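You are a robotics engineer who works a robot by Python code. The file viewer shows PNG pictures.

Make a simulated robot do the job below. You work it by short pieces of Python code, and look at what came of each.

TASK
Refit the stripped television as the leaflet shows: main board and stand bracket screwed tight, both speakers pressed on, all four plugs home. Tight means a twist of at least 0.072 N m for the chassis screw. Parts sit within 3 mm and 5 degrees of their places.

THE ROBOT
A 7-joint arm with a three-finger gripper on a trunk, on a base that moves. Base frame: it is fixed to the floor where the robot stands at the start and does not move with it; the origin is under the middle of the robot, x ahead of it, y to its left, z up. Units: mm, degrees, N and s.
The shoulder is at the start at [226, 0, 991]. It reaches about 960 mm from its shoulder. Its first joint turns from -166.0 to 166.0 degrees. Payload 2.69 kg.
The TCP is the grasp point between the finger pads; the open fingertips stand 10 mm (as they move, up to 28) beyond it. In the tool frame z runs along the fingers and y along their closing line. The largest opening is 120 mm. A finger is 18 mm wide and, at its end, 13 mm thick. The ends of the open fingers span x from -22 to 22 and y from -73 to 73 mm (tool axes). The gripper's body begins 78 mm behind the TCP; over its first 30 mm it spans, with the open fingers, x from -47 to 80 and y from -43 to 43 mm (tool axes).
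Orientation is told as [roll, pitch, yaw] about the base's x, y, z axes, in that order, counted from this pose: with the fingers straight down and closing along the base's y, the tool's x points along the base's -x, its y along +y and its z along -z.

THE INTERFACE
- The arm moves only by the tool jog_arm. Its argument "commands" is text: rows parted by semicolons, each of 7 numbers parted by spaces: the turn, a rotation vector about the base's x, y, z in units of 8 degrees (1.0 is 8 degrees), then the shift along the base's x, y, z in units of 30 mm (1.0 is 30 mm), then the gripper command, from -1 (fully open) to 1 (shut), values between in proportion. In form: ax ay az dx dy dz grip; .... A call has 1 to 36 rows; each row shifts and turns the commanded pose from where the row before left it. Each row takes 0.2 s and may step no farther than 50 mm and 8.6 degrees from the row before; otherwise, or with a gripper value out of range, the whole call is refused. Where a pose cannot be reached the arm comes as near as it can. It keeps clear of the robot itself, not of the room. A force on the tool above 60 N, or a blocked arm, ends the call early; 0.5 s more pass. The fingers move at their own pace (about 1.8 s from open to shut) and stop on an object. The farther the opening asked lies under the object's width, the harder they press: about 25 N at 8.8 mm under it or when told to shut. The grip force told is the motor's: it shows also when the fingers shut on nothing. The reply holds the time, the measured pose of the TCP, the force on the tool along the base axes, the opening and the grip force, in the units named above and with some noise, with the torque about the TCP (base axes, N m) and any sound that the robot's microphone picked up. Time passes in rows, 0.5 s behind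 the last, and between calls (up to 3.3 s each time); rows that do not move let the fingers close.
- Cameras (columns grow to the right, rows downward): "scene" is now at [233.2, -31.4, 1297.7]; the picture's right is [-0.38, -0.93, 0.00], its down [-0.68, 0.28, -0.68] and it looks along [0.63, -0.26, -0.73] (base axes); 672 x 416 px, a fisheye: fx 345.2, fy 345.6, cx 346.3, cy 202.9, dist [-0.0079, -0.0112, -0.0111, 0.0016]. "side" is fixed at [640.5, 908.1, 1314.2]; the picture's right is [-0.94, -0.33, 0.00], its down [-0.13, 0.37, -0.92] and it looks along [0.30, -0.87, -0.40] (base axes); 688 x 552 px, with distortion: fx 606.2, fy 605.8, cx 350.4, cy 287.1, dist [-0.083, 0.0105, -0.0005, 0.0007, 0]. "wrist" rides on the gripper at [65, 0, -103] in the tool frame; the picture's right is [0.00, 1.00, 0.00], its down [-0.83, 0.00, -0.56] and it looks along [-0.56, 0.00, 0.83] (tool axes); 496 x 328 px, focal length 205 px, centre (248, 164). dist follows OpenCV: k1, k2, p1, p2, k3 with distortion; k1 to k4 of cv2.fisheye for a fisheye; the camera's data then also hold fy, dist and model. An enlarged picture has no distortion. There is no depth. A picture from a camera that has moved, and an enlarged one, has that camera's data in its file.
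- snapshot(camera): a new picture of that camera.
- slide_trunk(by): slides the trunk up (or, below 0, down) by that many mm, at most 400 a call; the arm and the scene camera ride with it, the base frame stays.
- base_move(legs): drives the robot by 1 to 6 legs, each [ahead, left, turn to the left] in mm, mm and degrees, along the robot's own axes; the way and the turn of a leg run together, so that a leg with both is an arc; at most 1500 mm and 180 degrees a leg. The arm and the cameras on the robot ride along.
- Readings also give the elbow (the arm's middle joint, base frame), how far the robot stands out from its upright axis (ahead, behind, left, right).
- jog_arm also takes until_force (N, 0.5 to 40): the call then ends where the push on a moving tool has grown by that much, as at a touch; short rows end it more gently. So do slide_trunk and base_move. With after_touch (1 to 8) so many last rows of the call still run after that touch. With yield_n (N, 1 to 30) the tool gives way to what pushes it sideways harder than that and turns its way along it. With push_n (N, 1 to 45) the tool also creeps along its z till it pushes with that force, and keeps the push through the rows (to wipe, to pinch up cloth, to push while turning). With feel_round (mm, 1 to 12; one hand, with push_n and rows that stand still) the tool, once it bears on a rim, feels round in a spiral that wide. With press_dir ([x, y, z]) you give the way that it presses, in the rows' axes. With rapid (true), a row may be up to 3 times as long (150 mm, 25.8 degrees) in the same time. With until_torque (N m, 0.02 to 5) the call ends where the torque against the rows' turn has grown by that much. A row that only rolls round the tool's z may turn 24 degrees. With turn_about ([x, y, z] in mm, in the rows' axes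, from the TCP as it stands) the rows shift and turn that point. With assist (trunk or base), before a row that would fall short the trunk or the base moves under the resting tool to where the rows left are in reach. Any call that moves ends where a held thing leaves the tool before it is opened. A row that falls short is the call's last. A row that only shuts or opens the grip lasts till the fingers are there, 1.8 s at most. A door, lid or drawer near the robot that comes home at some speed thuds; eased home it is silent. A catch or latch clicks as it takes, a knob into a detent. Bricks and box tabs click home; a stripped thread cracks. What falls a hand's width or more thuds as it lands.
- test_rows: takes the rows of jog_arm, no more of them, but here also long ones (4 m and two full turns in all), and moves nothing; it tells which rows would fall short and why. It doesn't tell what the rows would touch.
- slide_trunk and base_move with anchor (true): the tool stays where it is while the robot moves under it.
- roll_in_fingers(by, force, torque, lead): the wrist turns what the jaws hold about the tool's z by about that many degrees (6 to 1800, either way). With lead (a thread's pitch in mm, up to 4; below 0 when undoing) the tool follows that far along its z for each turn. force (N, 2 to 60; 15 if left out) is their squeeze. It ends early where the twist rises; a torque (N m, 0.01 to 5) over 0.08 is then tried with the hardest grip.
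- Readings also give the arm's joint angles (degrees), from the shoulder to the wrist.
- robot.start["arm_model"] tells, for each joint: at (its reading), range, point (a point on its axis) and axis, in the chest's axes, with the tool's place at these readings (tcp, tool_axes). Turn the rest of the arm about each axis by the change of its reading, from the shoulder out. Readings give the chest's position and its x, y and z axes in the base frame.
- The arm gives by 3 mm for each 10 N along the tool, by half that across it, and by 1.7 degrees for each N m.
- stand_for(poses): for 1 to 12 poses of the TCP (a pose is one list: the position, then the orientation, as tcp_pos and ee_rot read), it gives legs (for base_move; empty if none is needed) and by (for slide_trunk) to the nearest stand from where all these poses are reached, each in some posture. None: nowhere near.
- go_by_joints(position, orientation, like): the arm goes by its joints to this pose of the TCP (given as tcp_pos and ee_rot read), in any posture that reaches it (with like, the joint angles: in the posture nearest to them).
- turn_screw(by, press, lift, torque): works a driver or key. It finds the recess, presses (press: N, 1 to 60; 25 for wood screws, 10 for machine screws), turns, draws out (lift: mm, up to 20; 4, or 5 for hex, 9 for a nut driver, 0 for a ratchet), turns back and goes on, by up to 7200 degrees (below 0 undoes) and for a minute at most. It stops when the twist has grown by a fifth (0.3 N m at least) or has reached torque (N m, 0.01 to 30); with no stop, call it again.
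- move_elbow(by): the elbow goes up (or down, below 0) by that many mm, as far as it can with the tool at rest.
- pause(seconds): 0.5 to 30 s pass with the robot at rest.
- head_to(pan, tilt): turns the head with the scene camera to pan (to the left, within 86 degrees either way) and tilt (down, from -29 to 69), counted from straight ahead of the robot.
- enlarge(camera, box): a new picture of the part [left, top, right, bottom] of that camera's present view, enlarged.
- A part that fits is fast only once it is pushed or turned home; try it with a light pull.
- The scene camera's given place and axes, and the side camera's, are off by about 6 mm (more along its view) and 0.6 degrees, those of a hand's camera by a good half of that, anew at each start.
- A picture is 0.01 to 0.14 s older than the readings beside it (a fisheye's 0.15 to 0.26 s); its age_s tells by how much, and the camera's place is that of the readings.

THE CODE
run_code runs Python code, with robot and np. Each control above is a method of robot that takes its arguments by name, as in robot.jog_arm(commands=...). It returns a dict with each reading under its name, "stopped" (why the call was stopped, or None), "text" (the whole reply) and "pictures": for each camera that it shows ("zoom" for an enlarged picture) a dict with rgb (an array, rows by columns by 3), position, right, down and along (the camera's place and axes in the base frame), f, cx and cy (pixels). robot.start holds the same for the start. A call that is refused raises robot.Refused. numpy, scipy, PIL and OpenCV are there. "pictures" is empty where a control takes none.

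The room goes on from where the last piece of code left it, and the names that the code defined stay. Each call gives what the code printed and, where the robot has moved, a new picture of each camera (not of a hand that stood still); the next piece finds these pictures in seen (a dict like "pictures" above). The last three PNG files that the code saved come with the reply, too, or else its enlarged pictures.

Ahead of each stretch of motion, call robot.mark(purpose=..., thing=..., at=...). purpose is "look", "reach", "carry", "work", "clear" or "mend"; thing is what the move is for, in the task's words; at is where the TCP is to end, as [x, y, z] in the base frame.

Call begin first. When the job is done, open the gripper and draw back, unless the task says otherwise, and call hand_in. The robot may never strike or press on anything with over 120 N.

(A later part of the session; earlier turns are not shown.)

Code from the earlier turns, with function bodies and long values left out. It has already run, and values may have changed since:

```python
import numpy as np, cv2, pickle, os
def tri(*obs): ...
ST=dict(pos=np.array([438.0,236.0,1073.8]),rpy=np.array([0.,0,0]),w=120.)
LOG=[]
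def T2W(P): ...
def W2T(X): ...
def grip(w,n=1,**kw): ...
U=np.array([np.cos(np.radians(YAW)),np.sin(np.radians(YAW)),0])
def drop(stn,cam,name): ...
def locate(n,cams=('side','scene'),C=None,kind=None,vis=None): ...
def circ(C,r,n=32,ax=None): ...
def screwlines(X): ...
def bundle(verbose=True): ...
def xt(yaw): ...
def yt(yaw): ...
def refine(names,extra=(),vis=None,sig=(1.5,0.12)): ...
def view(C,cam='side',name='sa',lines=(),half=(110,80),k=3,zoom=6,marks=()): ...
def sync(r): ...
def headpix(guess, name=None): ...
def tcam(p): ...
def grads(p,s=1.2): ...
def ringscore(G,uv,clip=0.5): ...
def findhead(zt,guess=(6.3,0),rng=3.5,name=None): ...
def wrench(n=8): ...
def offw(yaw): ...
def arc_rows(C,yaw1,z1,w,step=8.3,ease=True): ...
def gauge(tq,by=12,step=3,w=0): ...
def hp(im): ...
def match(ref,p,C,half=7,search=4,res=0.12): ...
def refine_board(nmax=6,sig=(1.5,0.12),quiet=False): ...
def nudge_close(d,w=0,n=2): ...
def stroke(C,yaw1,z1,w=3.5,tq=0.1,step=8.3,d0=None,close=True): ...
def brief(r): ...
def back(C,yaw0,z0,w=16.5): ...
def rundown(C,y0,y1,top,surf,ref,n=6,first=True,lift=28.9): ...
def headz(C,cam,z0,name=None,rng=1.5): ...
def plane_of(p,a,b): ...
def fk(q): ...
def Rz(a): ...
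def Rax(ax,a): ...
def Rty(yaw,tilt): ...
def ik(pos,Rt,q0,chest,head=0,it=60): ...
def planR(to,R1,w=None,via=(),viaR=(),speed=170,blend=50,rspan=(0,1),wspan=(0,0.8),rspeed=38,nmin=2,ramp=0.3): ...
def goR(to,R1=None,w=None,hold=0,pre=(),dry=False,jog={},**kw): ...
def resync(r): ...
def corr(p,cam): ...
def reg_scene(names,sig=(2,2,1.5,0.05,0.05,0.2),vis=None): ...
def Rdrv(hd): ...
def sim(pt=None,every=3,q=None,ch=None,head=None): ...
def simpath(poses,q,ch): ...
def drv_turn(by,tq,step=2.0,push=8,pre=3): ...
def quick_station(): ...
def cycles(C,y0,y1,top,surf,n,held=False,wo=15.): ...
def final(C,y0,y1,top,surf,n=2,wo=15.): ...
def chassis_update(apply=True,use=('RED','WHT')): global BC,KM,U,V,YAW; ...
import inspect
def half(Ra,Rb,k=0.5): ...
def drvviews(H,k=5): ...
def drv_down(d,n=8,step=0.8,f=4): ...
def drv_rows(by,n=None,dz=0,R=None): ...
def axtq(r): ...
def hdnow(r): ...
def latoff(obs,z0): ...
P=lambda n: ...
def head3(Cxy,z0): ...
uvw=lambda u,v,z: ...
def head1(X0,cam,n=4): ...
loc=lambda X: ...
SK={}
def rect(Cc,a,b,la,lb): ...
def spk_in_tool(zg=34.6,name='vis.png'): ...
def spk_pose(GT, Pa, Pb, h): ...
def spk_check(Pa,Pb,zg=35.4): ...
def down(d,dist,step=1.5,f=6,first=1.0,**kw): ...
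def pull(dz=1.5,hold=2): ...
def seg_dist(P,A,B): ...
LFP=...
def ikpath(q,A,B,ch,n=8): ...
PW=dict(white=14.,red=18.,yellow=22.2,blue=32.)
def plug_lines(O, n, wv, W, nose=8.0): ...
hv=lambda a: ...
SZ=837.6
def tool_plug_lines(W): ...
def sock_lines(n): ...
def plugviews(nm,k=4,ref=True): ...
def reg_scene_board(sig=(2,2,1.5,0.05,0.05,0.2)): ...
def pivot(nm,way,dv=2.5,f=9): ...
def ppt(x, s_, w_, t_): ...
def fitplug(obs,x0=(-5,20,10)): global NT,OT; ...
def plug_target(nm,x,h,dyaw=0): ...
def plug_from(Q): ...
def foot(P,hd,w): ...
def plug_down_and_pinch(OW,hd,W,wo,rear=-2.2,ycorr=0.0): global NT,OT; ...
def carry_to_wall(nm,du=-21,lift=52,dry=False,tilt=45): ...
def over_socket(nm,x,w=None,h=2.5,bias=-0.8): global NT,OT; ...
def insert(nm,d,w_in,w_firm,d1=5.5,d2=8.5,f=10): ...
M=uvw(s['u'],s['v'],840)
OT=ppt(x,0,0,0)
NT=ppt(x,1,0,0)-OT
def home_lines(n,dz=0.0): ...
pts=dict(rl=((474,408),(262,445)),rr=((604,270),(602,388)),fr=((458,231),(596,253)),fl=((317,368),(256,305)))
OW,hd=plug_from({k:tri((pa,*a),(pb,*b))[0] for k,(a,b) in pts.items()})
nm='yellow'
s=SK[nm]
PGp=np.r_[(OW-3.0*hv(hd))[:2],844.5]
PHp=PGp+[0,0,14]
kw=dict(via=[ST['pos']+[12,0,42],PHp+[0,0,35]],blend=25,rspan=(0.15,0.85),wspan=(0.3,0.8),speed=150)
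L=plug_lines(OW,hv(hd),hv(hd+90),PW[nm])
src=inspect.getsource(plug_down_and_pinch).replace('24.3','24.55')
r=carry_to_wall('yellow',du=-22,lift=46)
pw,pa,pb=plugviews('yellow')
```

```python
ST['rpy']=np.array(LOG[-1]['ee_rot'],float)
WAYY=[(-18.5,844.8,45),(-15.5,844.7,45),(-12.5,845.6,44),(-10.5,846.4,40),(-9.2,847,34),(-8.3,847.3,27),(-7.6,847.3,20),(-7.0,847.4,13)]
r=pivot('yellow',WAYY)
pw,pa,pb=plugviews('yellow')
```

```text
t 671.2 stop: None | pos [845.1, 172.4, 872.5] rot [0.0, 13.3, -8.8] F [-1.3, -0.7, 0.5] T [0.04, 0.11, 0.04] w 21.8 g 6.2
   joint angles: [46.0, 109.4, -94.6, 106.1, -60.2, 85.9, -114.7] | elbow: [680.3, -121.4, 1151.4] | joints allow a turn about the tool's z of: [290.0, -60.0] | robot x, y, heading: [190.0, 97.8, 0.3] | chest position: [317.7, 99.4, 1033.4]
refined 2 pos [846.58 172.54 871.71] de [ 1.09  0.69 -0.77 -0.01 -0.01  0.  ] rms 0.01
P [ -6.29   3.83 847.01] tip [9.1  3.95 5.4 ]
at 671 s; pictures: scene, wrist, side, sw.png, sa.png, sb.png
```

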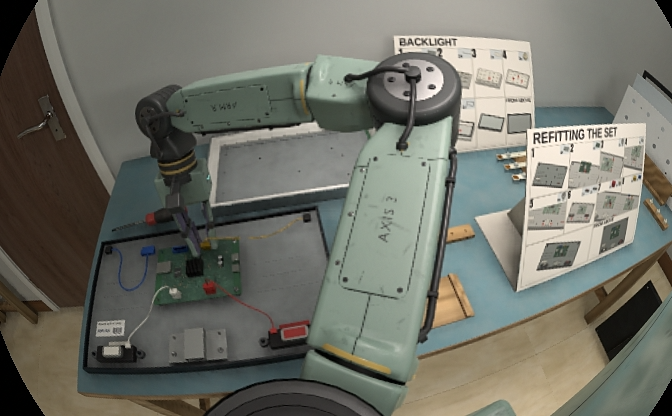

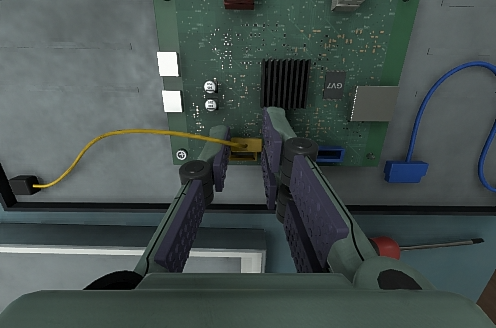

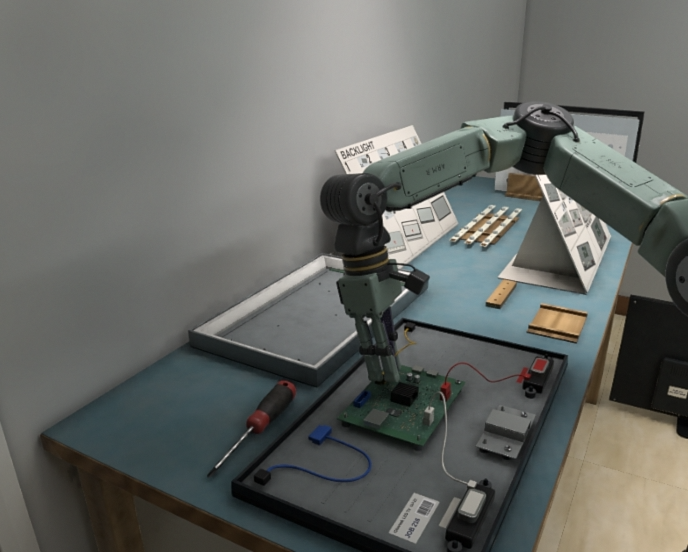

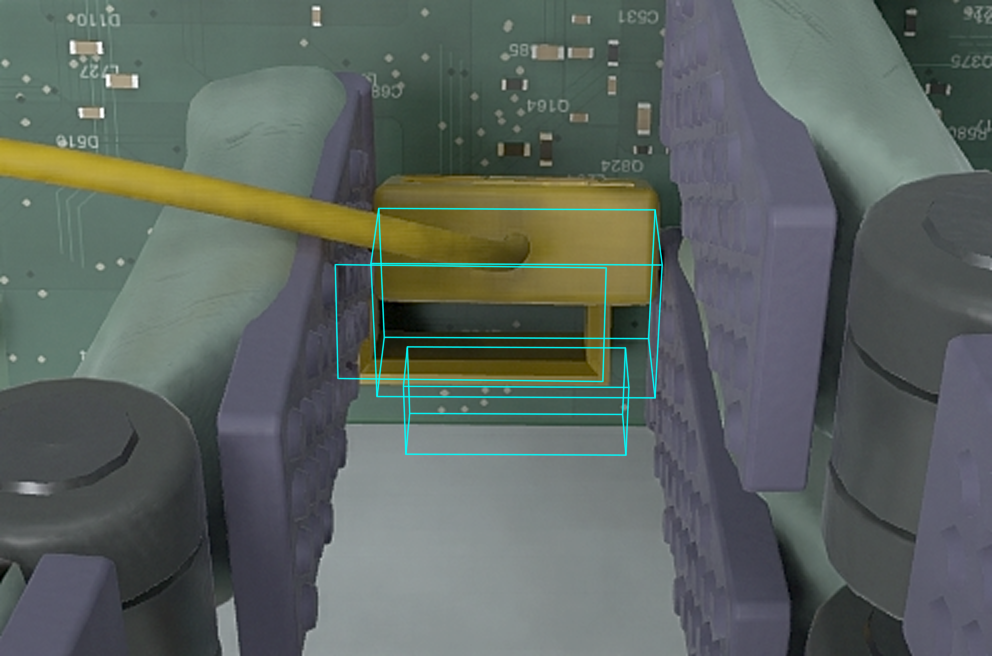

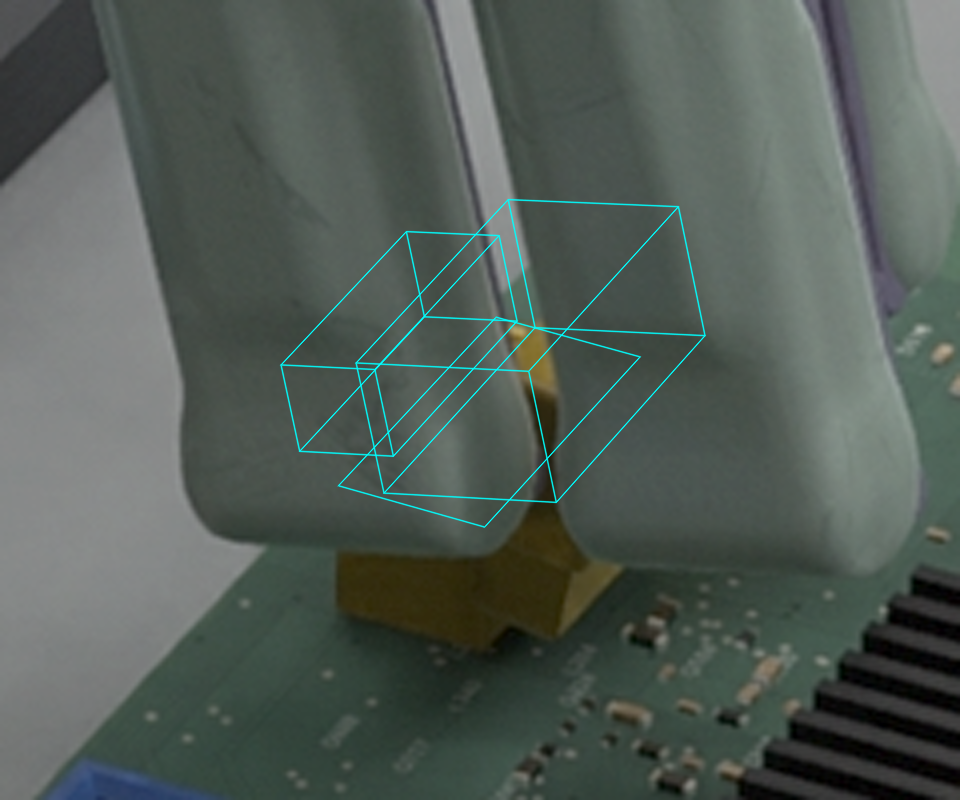

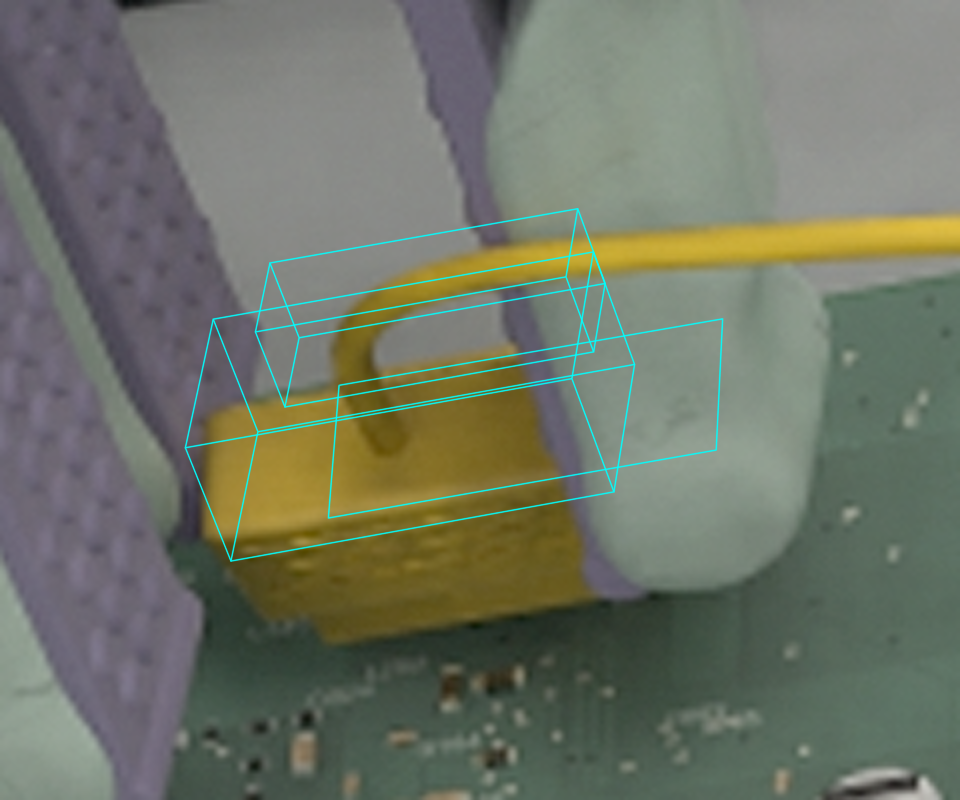

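```python
x=fitplug([(pw,(0.15,0,-4.35),(None,186)),(pw,(0.15,0,4.35),(None,303)),(pw,(11.6,0,-4.5),(None,176)),(pa,(11.8,10.8,-4.3),(555,637)),(pb,(0.2,10.8,-4.3),(205,535)),(pb,(11.8,10.8,-4.3),(267,620)),(pb,(19.5,9,-2.8),(328,643))])
pw,pa,pb=plugviews('yellow')
```

```text
fit [-2.27 23.13 -9.92] res [ 7.51 -8.44  1.58 -0.23 -2.43  1.   -4.92  0.37  0.29  0.37  6.42] body centre [-1.24  0.   29.04]
refined 2 pos [846.58 172.55 871.7 ] de [ 1.09  0.69 -0.77 -0.01 -0.01  0.  ] rms 0.01
P [ -6.29   3.84 847.  ] tip [-18.31   3.76  -7.32]
at 671 s; pictures: sw.png, sa.png, sb.png
```

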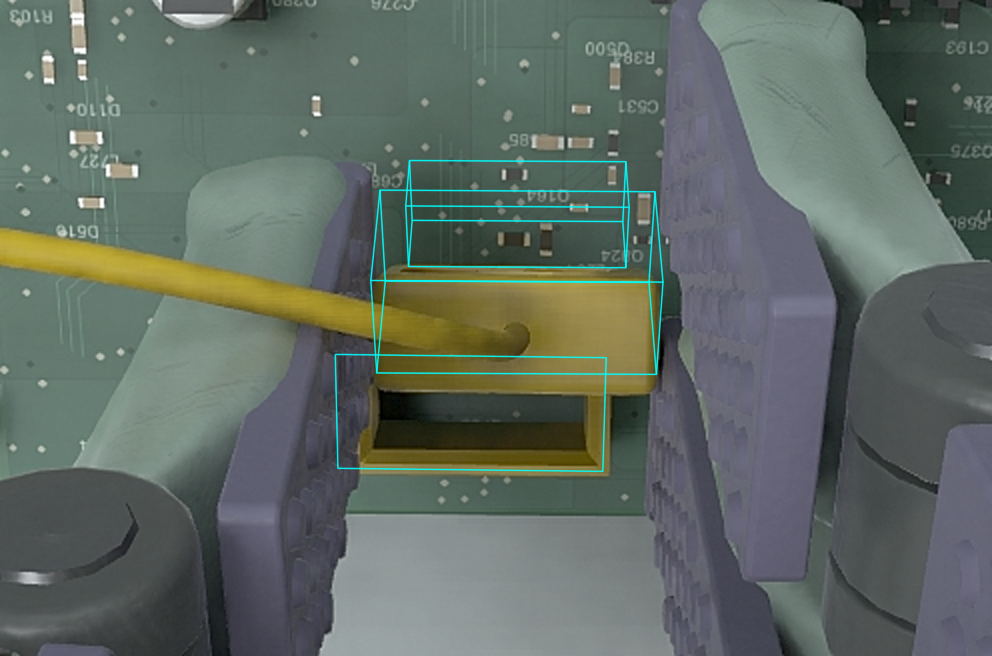

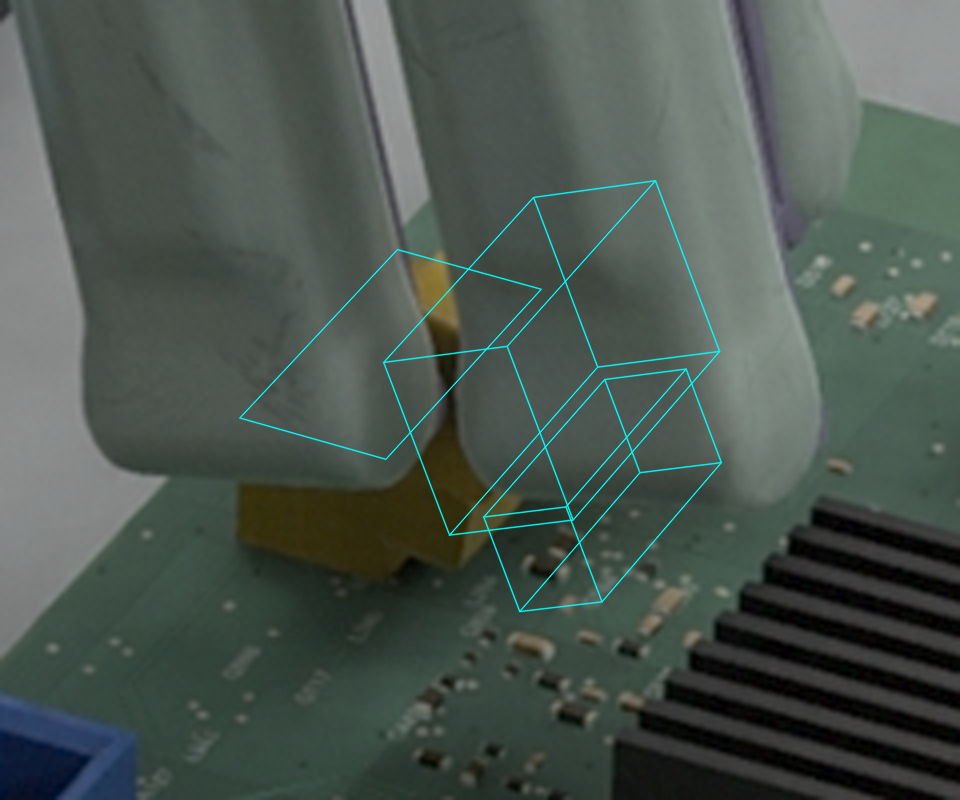

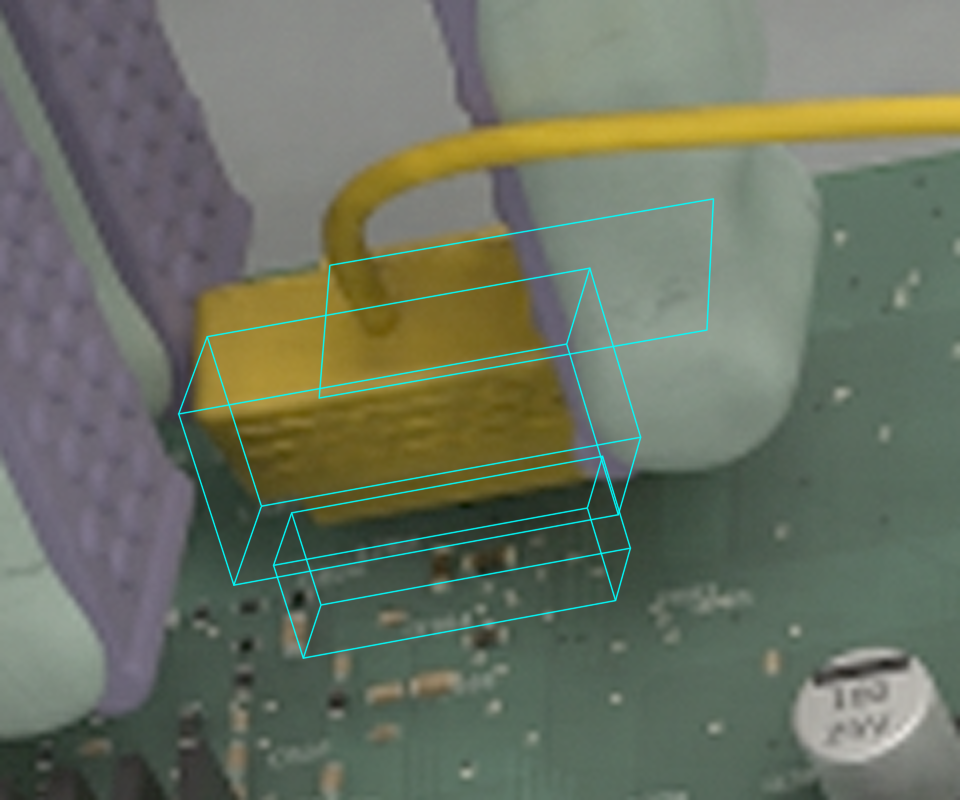

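```python
x=fitplug([(pw,(0.15,0,4.35),(None,276)),(pw,(0.1,0,-4.5),(None,393)),(pw,(11.6,0,4.5),(None,266)),(pa,(11.8,10.8,4.3),(457,568)),(pb,(0.2,10.8,4.3),(197,415)),(pb,(11.8,10.8,4.3),(257,500)),(pb,(19.5,9,2.8),(318,524))])
pw,pa,pb=plugviews('yellow')
```

```text
fit [-3.2  23.24 24.84] res [ 0.44  0.26  0.76 -0.03 -2.11  0.23  1.16  0.48  0.67  1.21  0.55] body centre [-5.72  0.   28.68]
refined 2 pos [846.58 172.55 871.71] de [ 1.09  0.69 -0.77 -0.01 -0.01  0.  ] rms 0.01
P [ -6.29   3.84 847.  ] tip [-5.55  3.86 -8.84]
at 671 s; pictures: sw.png, sa.png, sb.png
```

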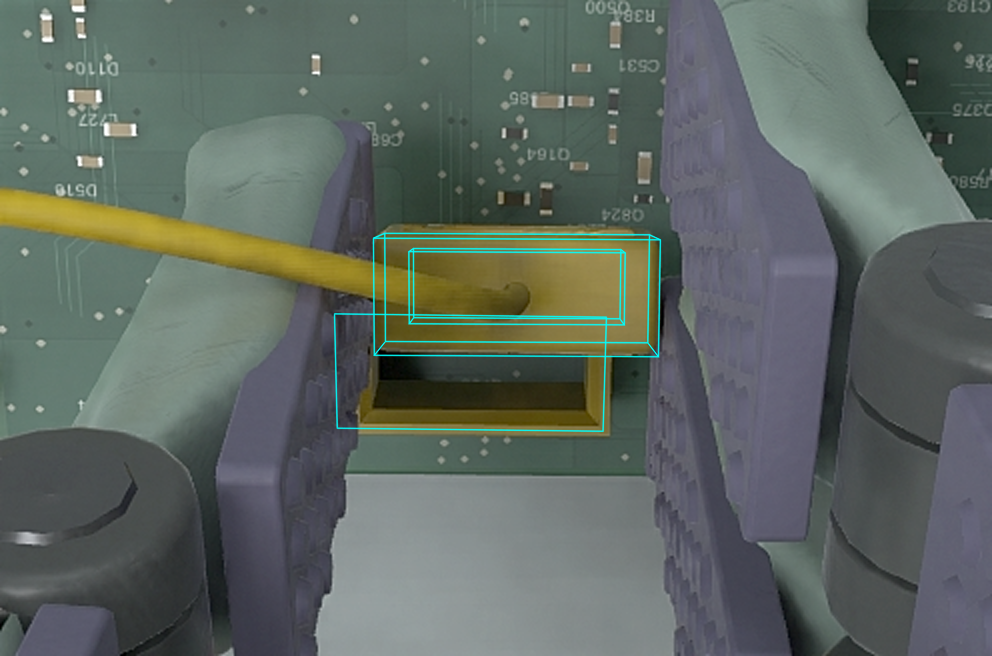

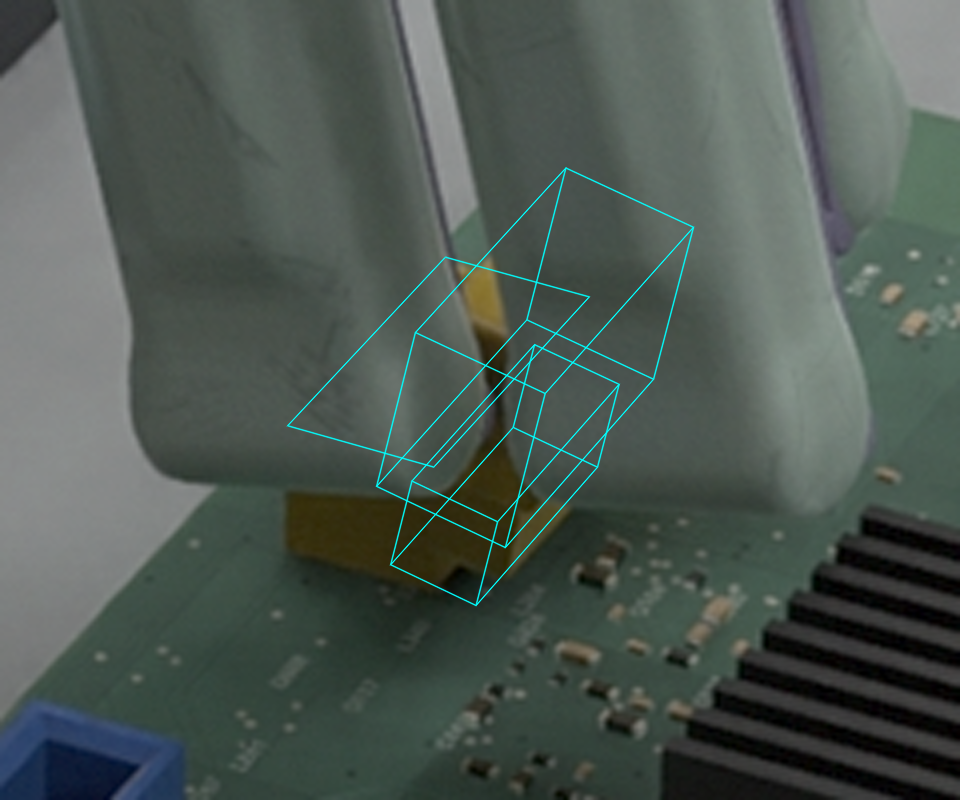

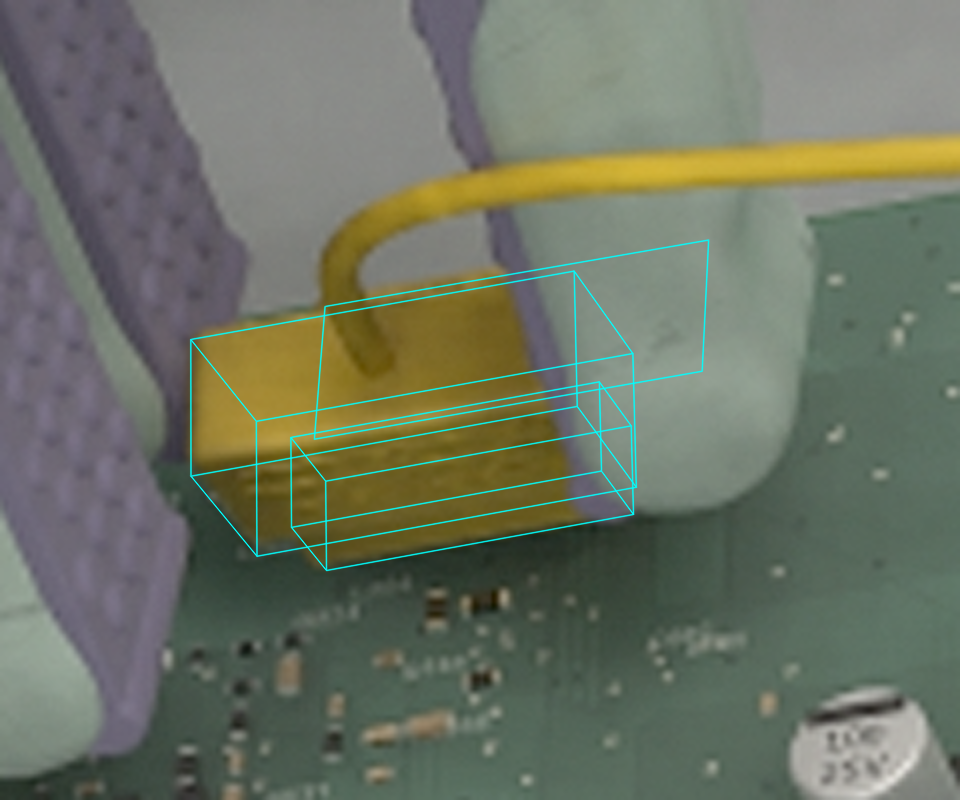

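```python
M=T2W(OT+10*NT)
pa=view(M,'side','sa',half=(70,60),k=7,zoom=6)
pw=view(M,'wrist','sw',half=(150,90),k=4,zoom=6)
from PIL import Image
im=np.array(Image.open('sa.png').convert('RGB')).astype(float); Image.fromarray(np.clip(im*2,0,255).astype('uint8')).save('sa.png')
import inspect
```

```text
at 671 s; pictures: sw.png, sa.png
```

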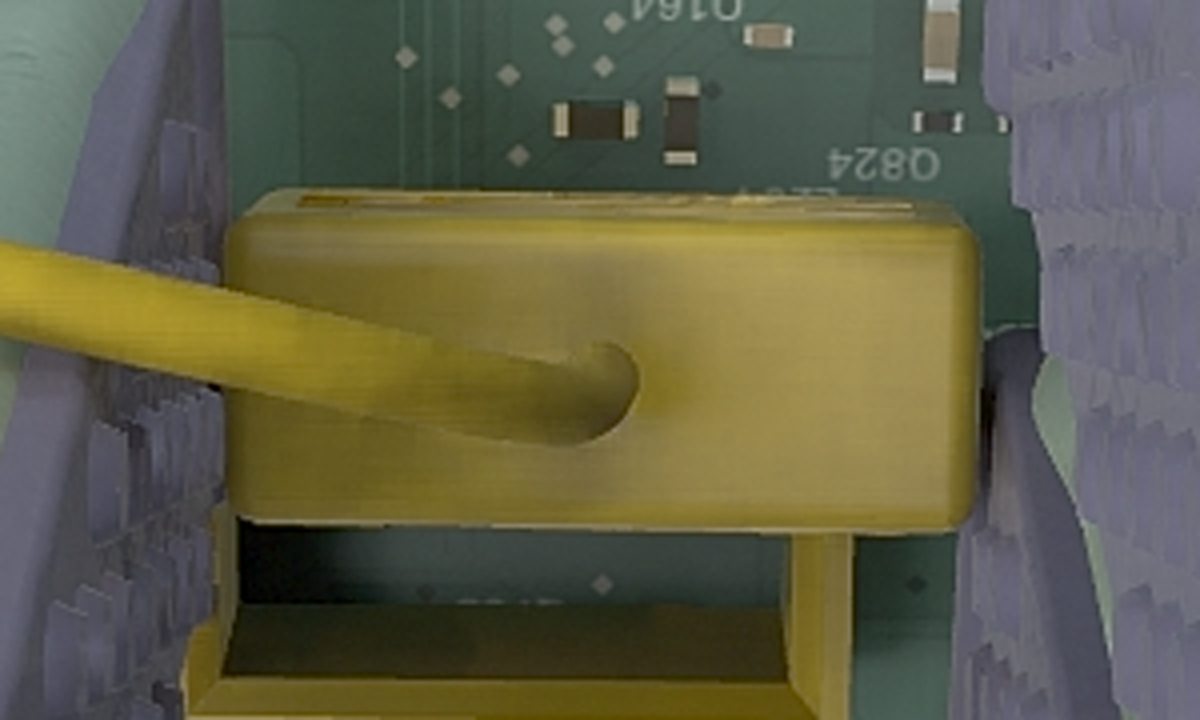

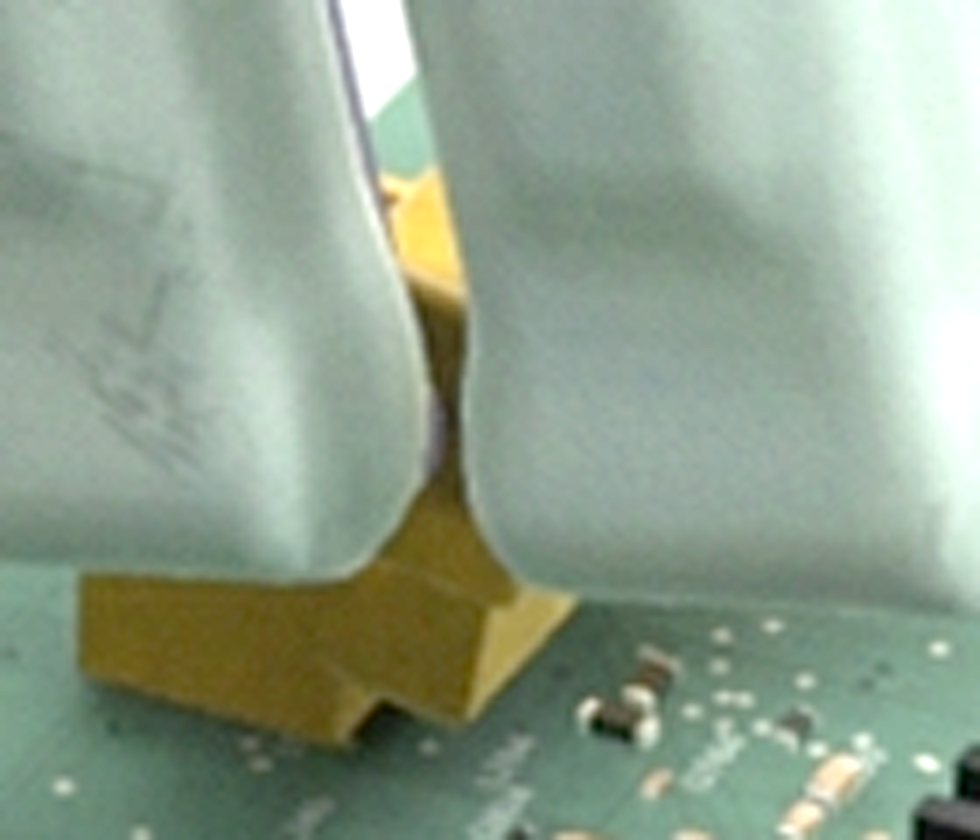

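```python
x=fitplug([(pw,(0.15,0,4.35),(None,220)),(pw,(0.1,0,-4.5),(None,526)),(pw,(11.6,0,4.5),(None,195)),(pa,(11.8,10.8,4.3),(510,607)),(pa,(19.5,9,2.8),(467,723))])
print(loc(T2W(ppt(x,12,0,-4.5)))-[s['u'],s['v'],SZ], loc(T2W(ppt(x,19.5,0,-2.8)))-[s['u'],s['v'],SZ])
pw,pa,pb=plugviews('yellow',ref=False)
```

```text
fit [-1.34 20.46 21.93] res [-0.02  0.1  -0.37 -0.   -0.38 -0.29  0.31] body centre [-3.59  0.   26.02]
[-4.48  3.85  2.7 ] [-5.03  3.86 -4.97]
P [ -6.29   3.84 847.  ] tip [-7.72  3.84 -5.89]
at 671 s; pictures: sw.png, sa.png, sb.png
```

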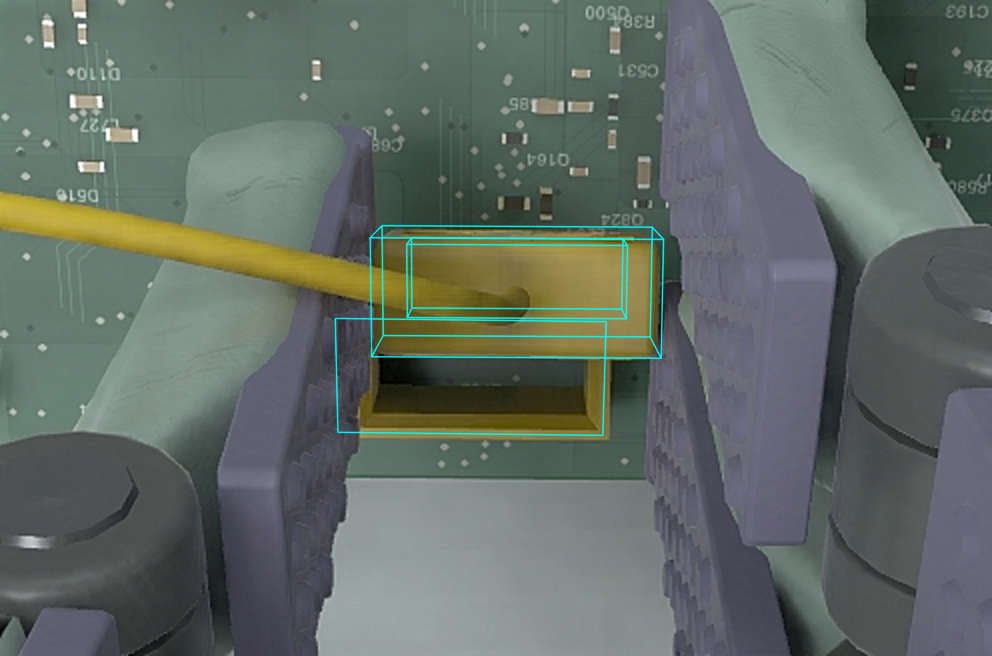

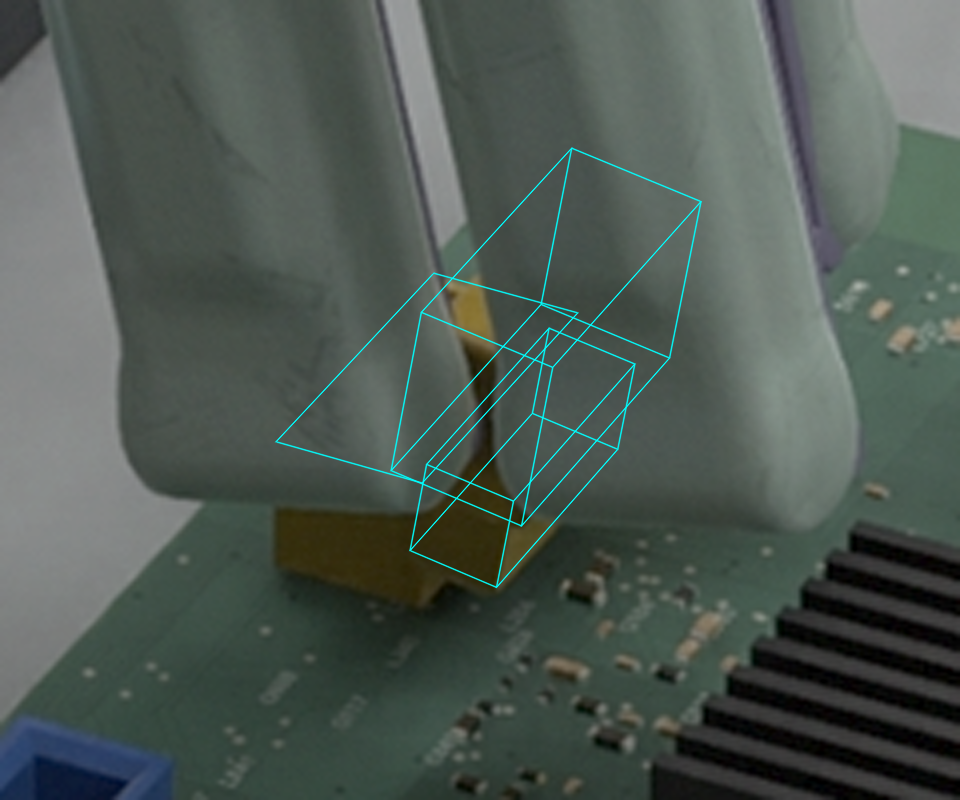

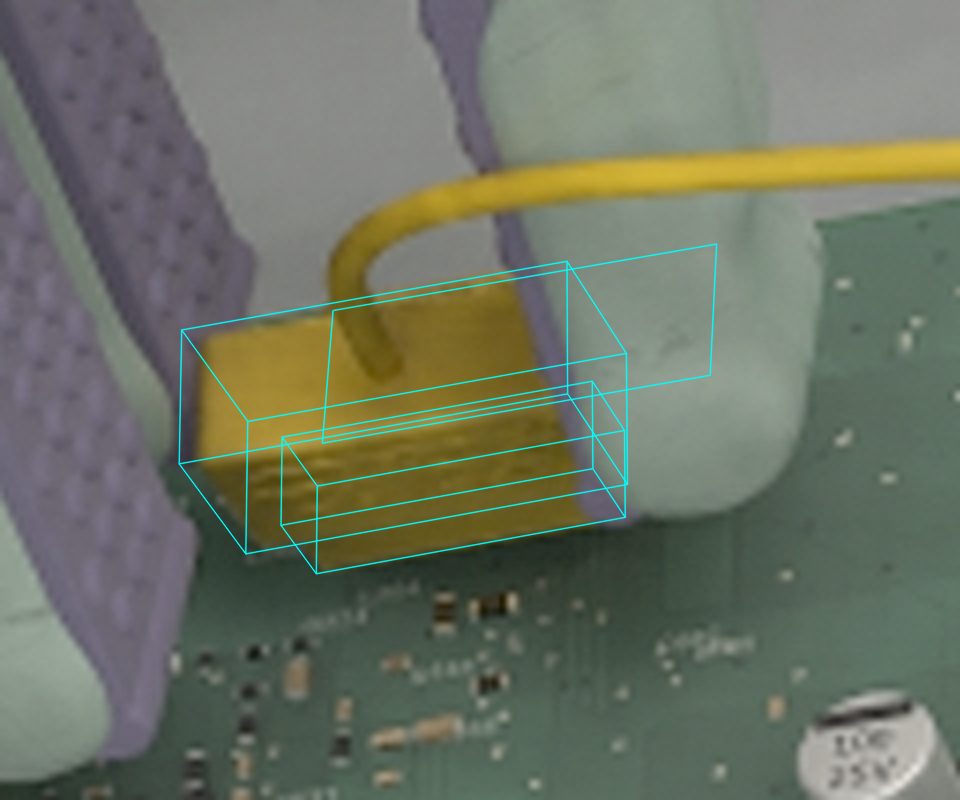

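```python
x=np.array([-1.6,20.9,22.0])
r=over_socket('yellow',x,w=None)
pw,pa,pb=plugviews('yellow')
for l in LOG[-16:]: print(l.get('time'),l['tcp_pos'],l['ee_rot'],[l.get(k) for k in l if 'force' in k or 'open' in k],l['stopped'],'snap' in l['text'])
```

```text
t 672.5 stop: None | pos [857.5, 165.9, 883.0] rot [0.0, 22.0, -9.2] F [-0.3, 0.2, 0.4] T [-0.01, 0.0, 0.03] w 21.8 g 5.9
   joint angles: [42.8, 107.0, -95.5, 96.3, -54.5, 93.7, -119.6] | elbow: [694.9, -108.8, 1134.7] | joints allow a turn about the tool's z of: [300.0, -60.0] | robot x, y, heading: [190.0, 97.8, 0.3] | chest position: [317.9, 99.4, 1033.4]
refined 2 pos [859.15 166.58 880.67] de [ 1.    0.76 -1.34 -0.01 -0.01 -0.03] rms 0.01
P [  3.29  -0.06 856.09] tip [-0.36 -0.04  3.09]
646.6 [817.2, 44.3, 843.9] [0.0, 0.1, 3.5] [[-1.4, 0.5, 2.4], 0.0] None False
647.6 [817.1, 44.3, 843.6] [0.0, 0.1, 3.5] [[1.0, -0.1, 2.1], [-0.03, 0.3, 2.64], 4.4] None False
650.3 [744.2, 184.6, 868.3] [0.1, 45.0, -8.9] [[-0.2, 0.5, 0.0], 4.7] None False
652.9 [741.3, 186.2, 874.2] [-0.2, 0.0, -9.1] [[-1.8, 0.2, -0.1], 4.4] None False
654.4 [760.1, 180.0, 878.7] [0.3, 16.1, -8.9] [[-0.5, -0.2, -0.8], 4.2] None False
656.9 [759.5, 180.3, 869.5] [0.2, 16.0, -9.0] [[0.1, -0.5, -3.9], 13.5] stopped in row 10: the force on the tool changed by as much as was asked; the commanded pose now lies on the row's line, as far along as the tool got True
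658.7 [758.2, 180.8, 869.5] [0.1, 15.7, -9.1] [[3.9, -3.2, 7.4], 13.4] None False
659.3 [757.9, 180.5, 868.6] [0.0, 16.2, -8.9] [[-0.1, -1.0, -0.4], 0.1] None False
660.5 [757.2, 181.7, 869.3] [0.5, 16.2, -9.0] [[0.4, 2.4, -0.2], [0.62, 2.63, 0.16], 14.7] None False
661.4 [757.2, 181.5, 869.5] [0.6, 16.1, -9.0] [[1.5, 4.6, -4.9], [0.51, 3.68, -4.36], 14.3] None False
664.6 [847.5, 80.0, 859.7] [0.0, -0.2, -10.1] [[0.5, -0.5, -0.5], 0.1] None False
665.6 [848.2, 80.8, 845.8] [0.1, -0.1, -10.1] [[0.4, 0.2, -0.2], 0.1] None False
666.4 [848.2, 78.3, 844.8] [0.1, -0.1, -10.1] [[0.1, -0.2, 0.1], [0.05, 0.37, -0.03], 5.6] None False
669.1 [841.8, 170.2, 868.8] [0.0, 44.9, -9.1] [[-0.2, -0.9, -1.2], 5.7] None False
671.2 [845.1, 172.4, 872.5] [0.0, 13.3, -8.8] [[-1.3, -0.7, 0.5], 6.2] None False
672.5 [857.5, 165.9, 883.0] [0.0, 22.0, -9.2] [[-0.3, 0.2, 0.4], 5.9] None False
at 673 s; pictures: scene, wrist, side, sw.png, sa.png, sb.png
```

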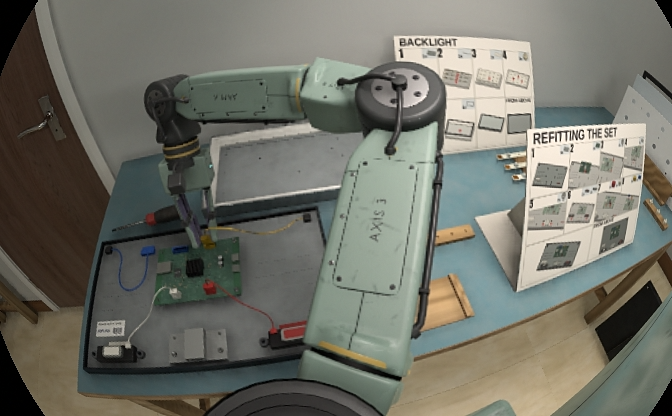

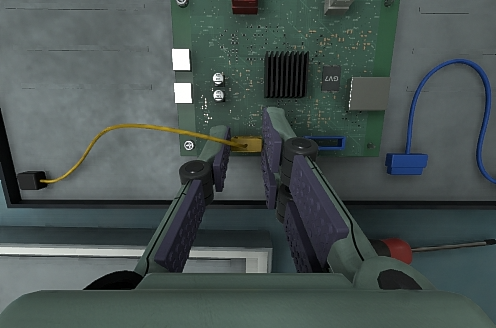

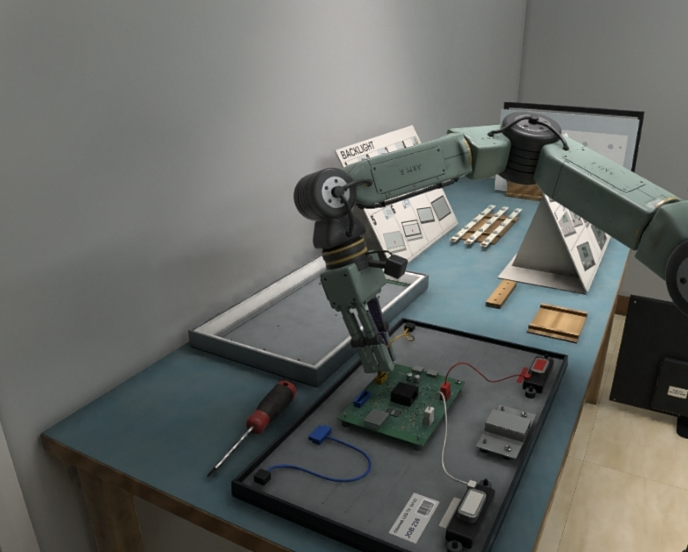

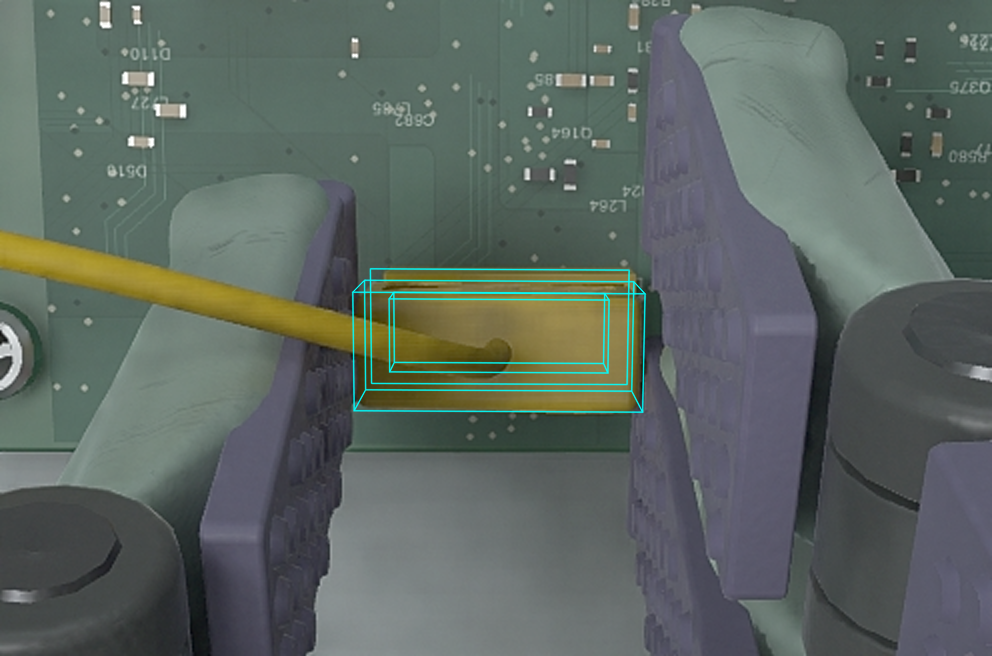

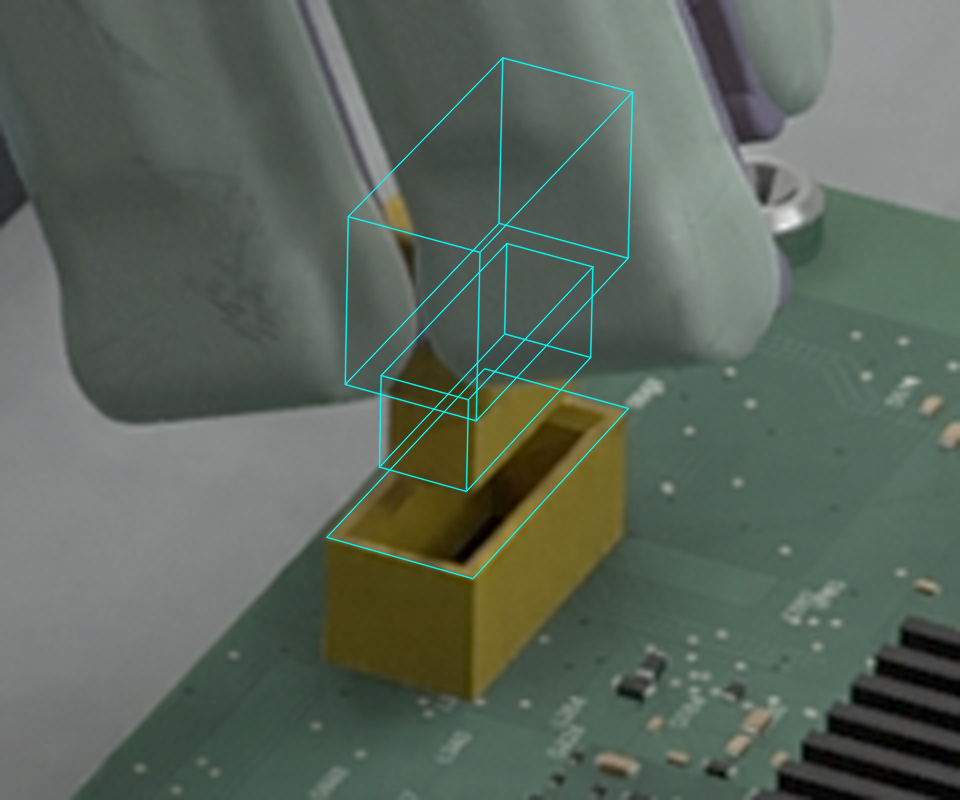

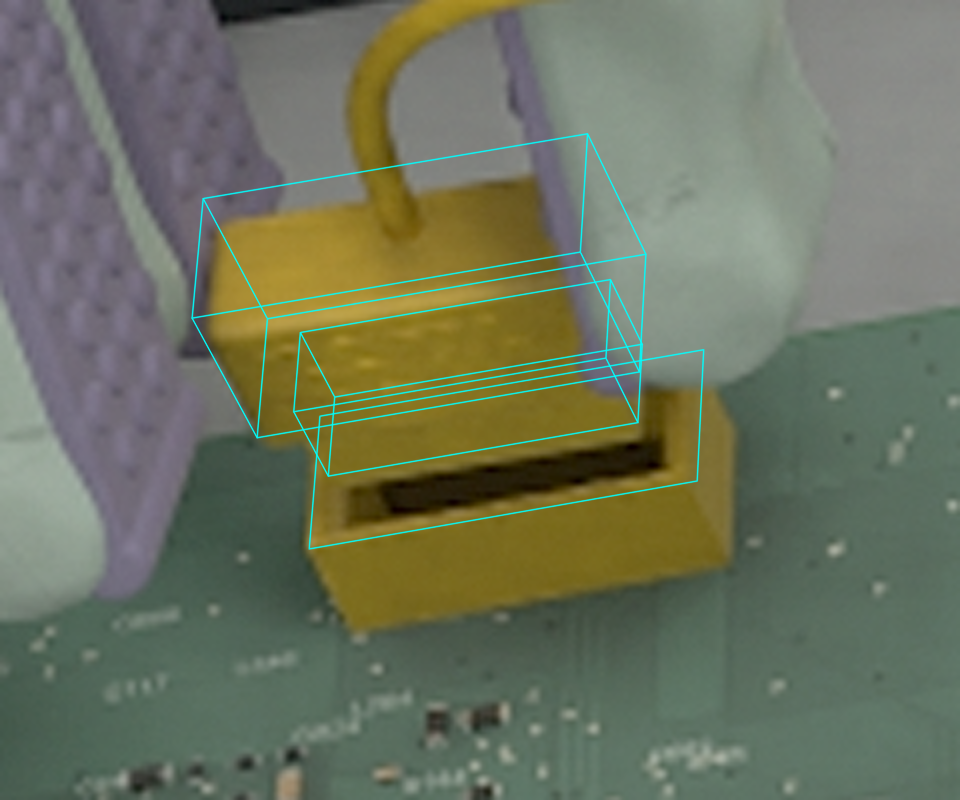

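```python
ST['pos']=T2W([0,0,0])
r=insert('yellow',0.75*U,19.7,16.3,d1=6.5,d2=7.5)
print(r['text'])
pw,pa,pb=plugviews('yellow')
```

```text
t 674.9 stop: stopped in row 9: the force on the tool changed by as much as was asked; the commanded pose now lies on the row's line, as far along as the tool got | pos [857.0, 166.8, 873.8] rot [0.0, 21.8, -9.3] F [0.5, 0.4, -1.3] T [0.02, 0.01, 0.0] w 21.8 g 13.5
   joint angles: [42.6, 106.3, -96.1, 96.4, -55.4, 93.1, -119.6] | elbow: [698.6, -107.3, 1129.2] | joints allow a turn about the tool's z of: [300.0, -60.0] | robot x, y, heading: [190.0, 97.8, 0.3] | chest position: [317.8, 99.5, 1033.2] | stopped in row 9: the force on the tool changed by as much as was asked; the commanded pose now lies on the row's line, as far along as the tool got
time: 674.9
tcp_pos: [857.0, 166.8, 873.8]
ee_rot: [0.0, 21.8, -9.3]
wrist_force: [0.5, 0.4, -1.3]
ft_torque: [0.02, 0.01, 0.0]
gripper_width: 21.8
grasp_force: 13.5
joint angles: [42.6, 106.3, -96.1, 96.4, -55.4, 93.1, -119.6]
elbow: [698.6, -107.3, 1129.2]
joints allow a turn about the tool's z of: [300.0, -60.0]
trunk travel left (down, up): [-611.0, 2.0]
robot x, y, heading: [190.0, 97.8, 0.3]
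stands out: [813.0, 306.0, 306.0, 306.0]
chest position: [317.8, 99.5, 1033.2]
chest axes: [[1.0, 0.0009, -0.0001], [-0.0009, 1.0, -0.0001], [0.0001, 0.0001, 1.0]]
head pan, tilt: [-22.1, 47.3]
stopped in row 9: the force on the tool changed by as much as was asked; the commanded pose now lies on the row's line, as far along as the tool got
refined 2 pos [860.09 166.73 872.26] de [ 2.25  0.21 -1.39 -0.01 -0.01 -0.06] rms 0.02
P [  4.28   0.23 847.68] tip [ 0.69  0.24 -5.33]
at 675 s; pictures: scene, wrist, side, sw.png, sa.png, sb.png
```

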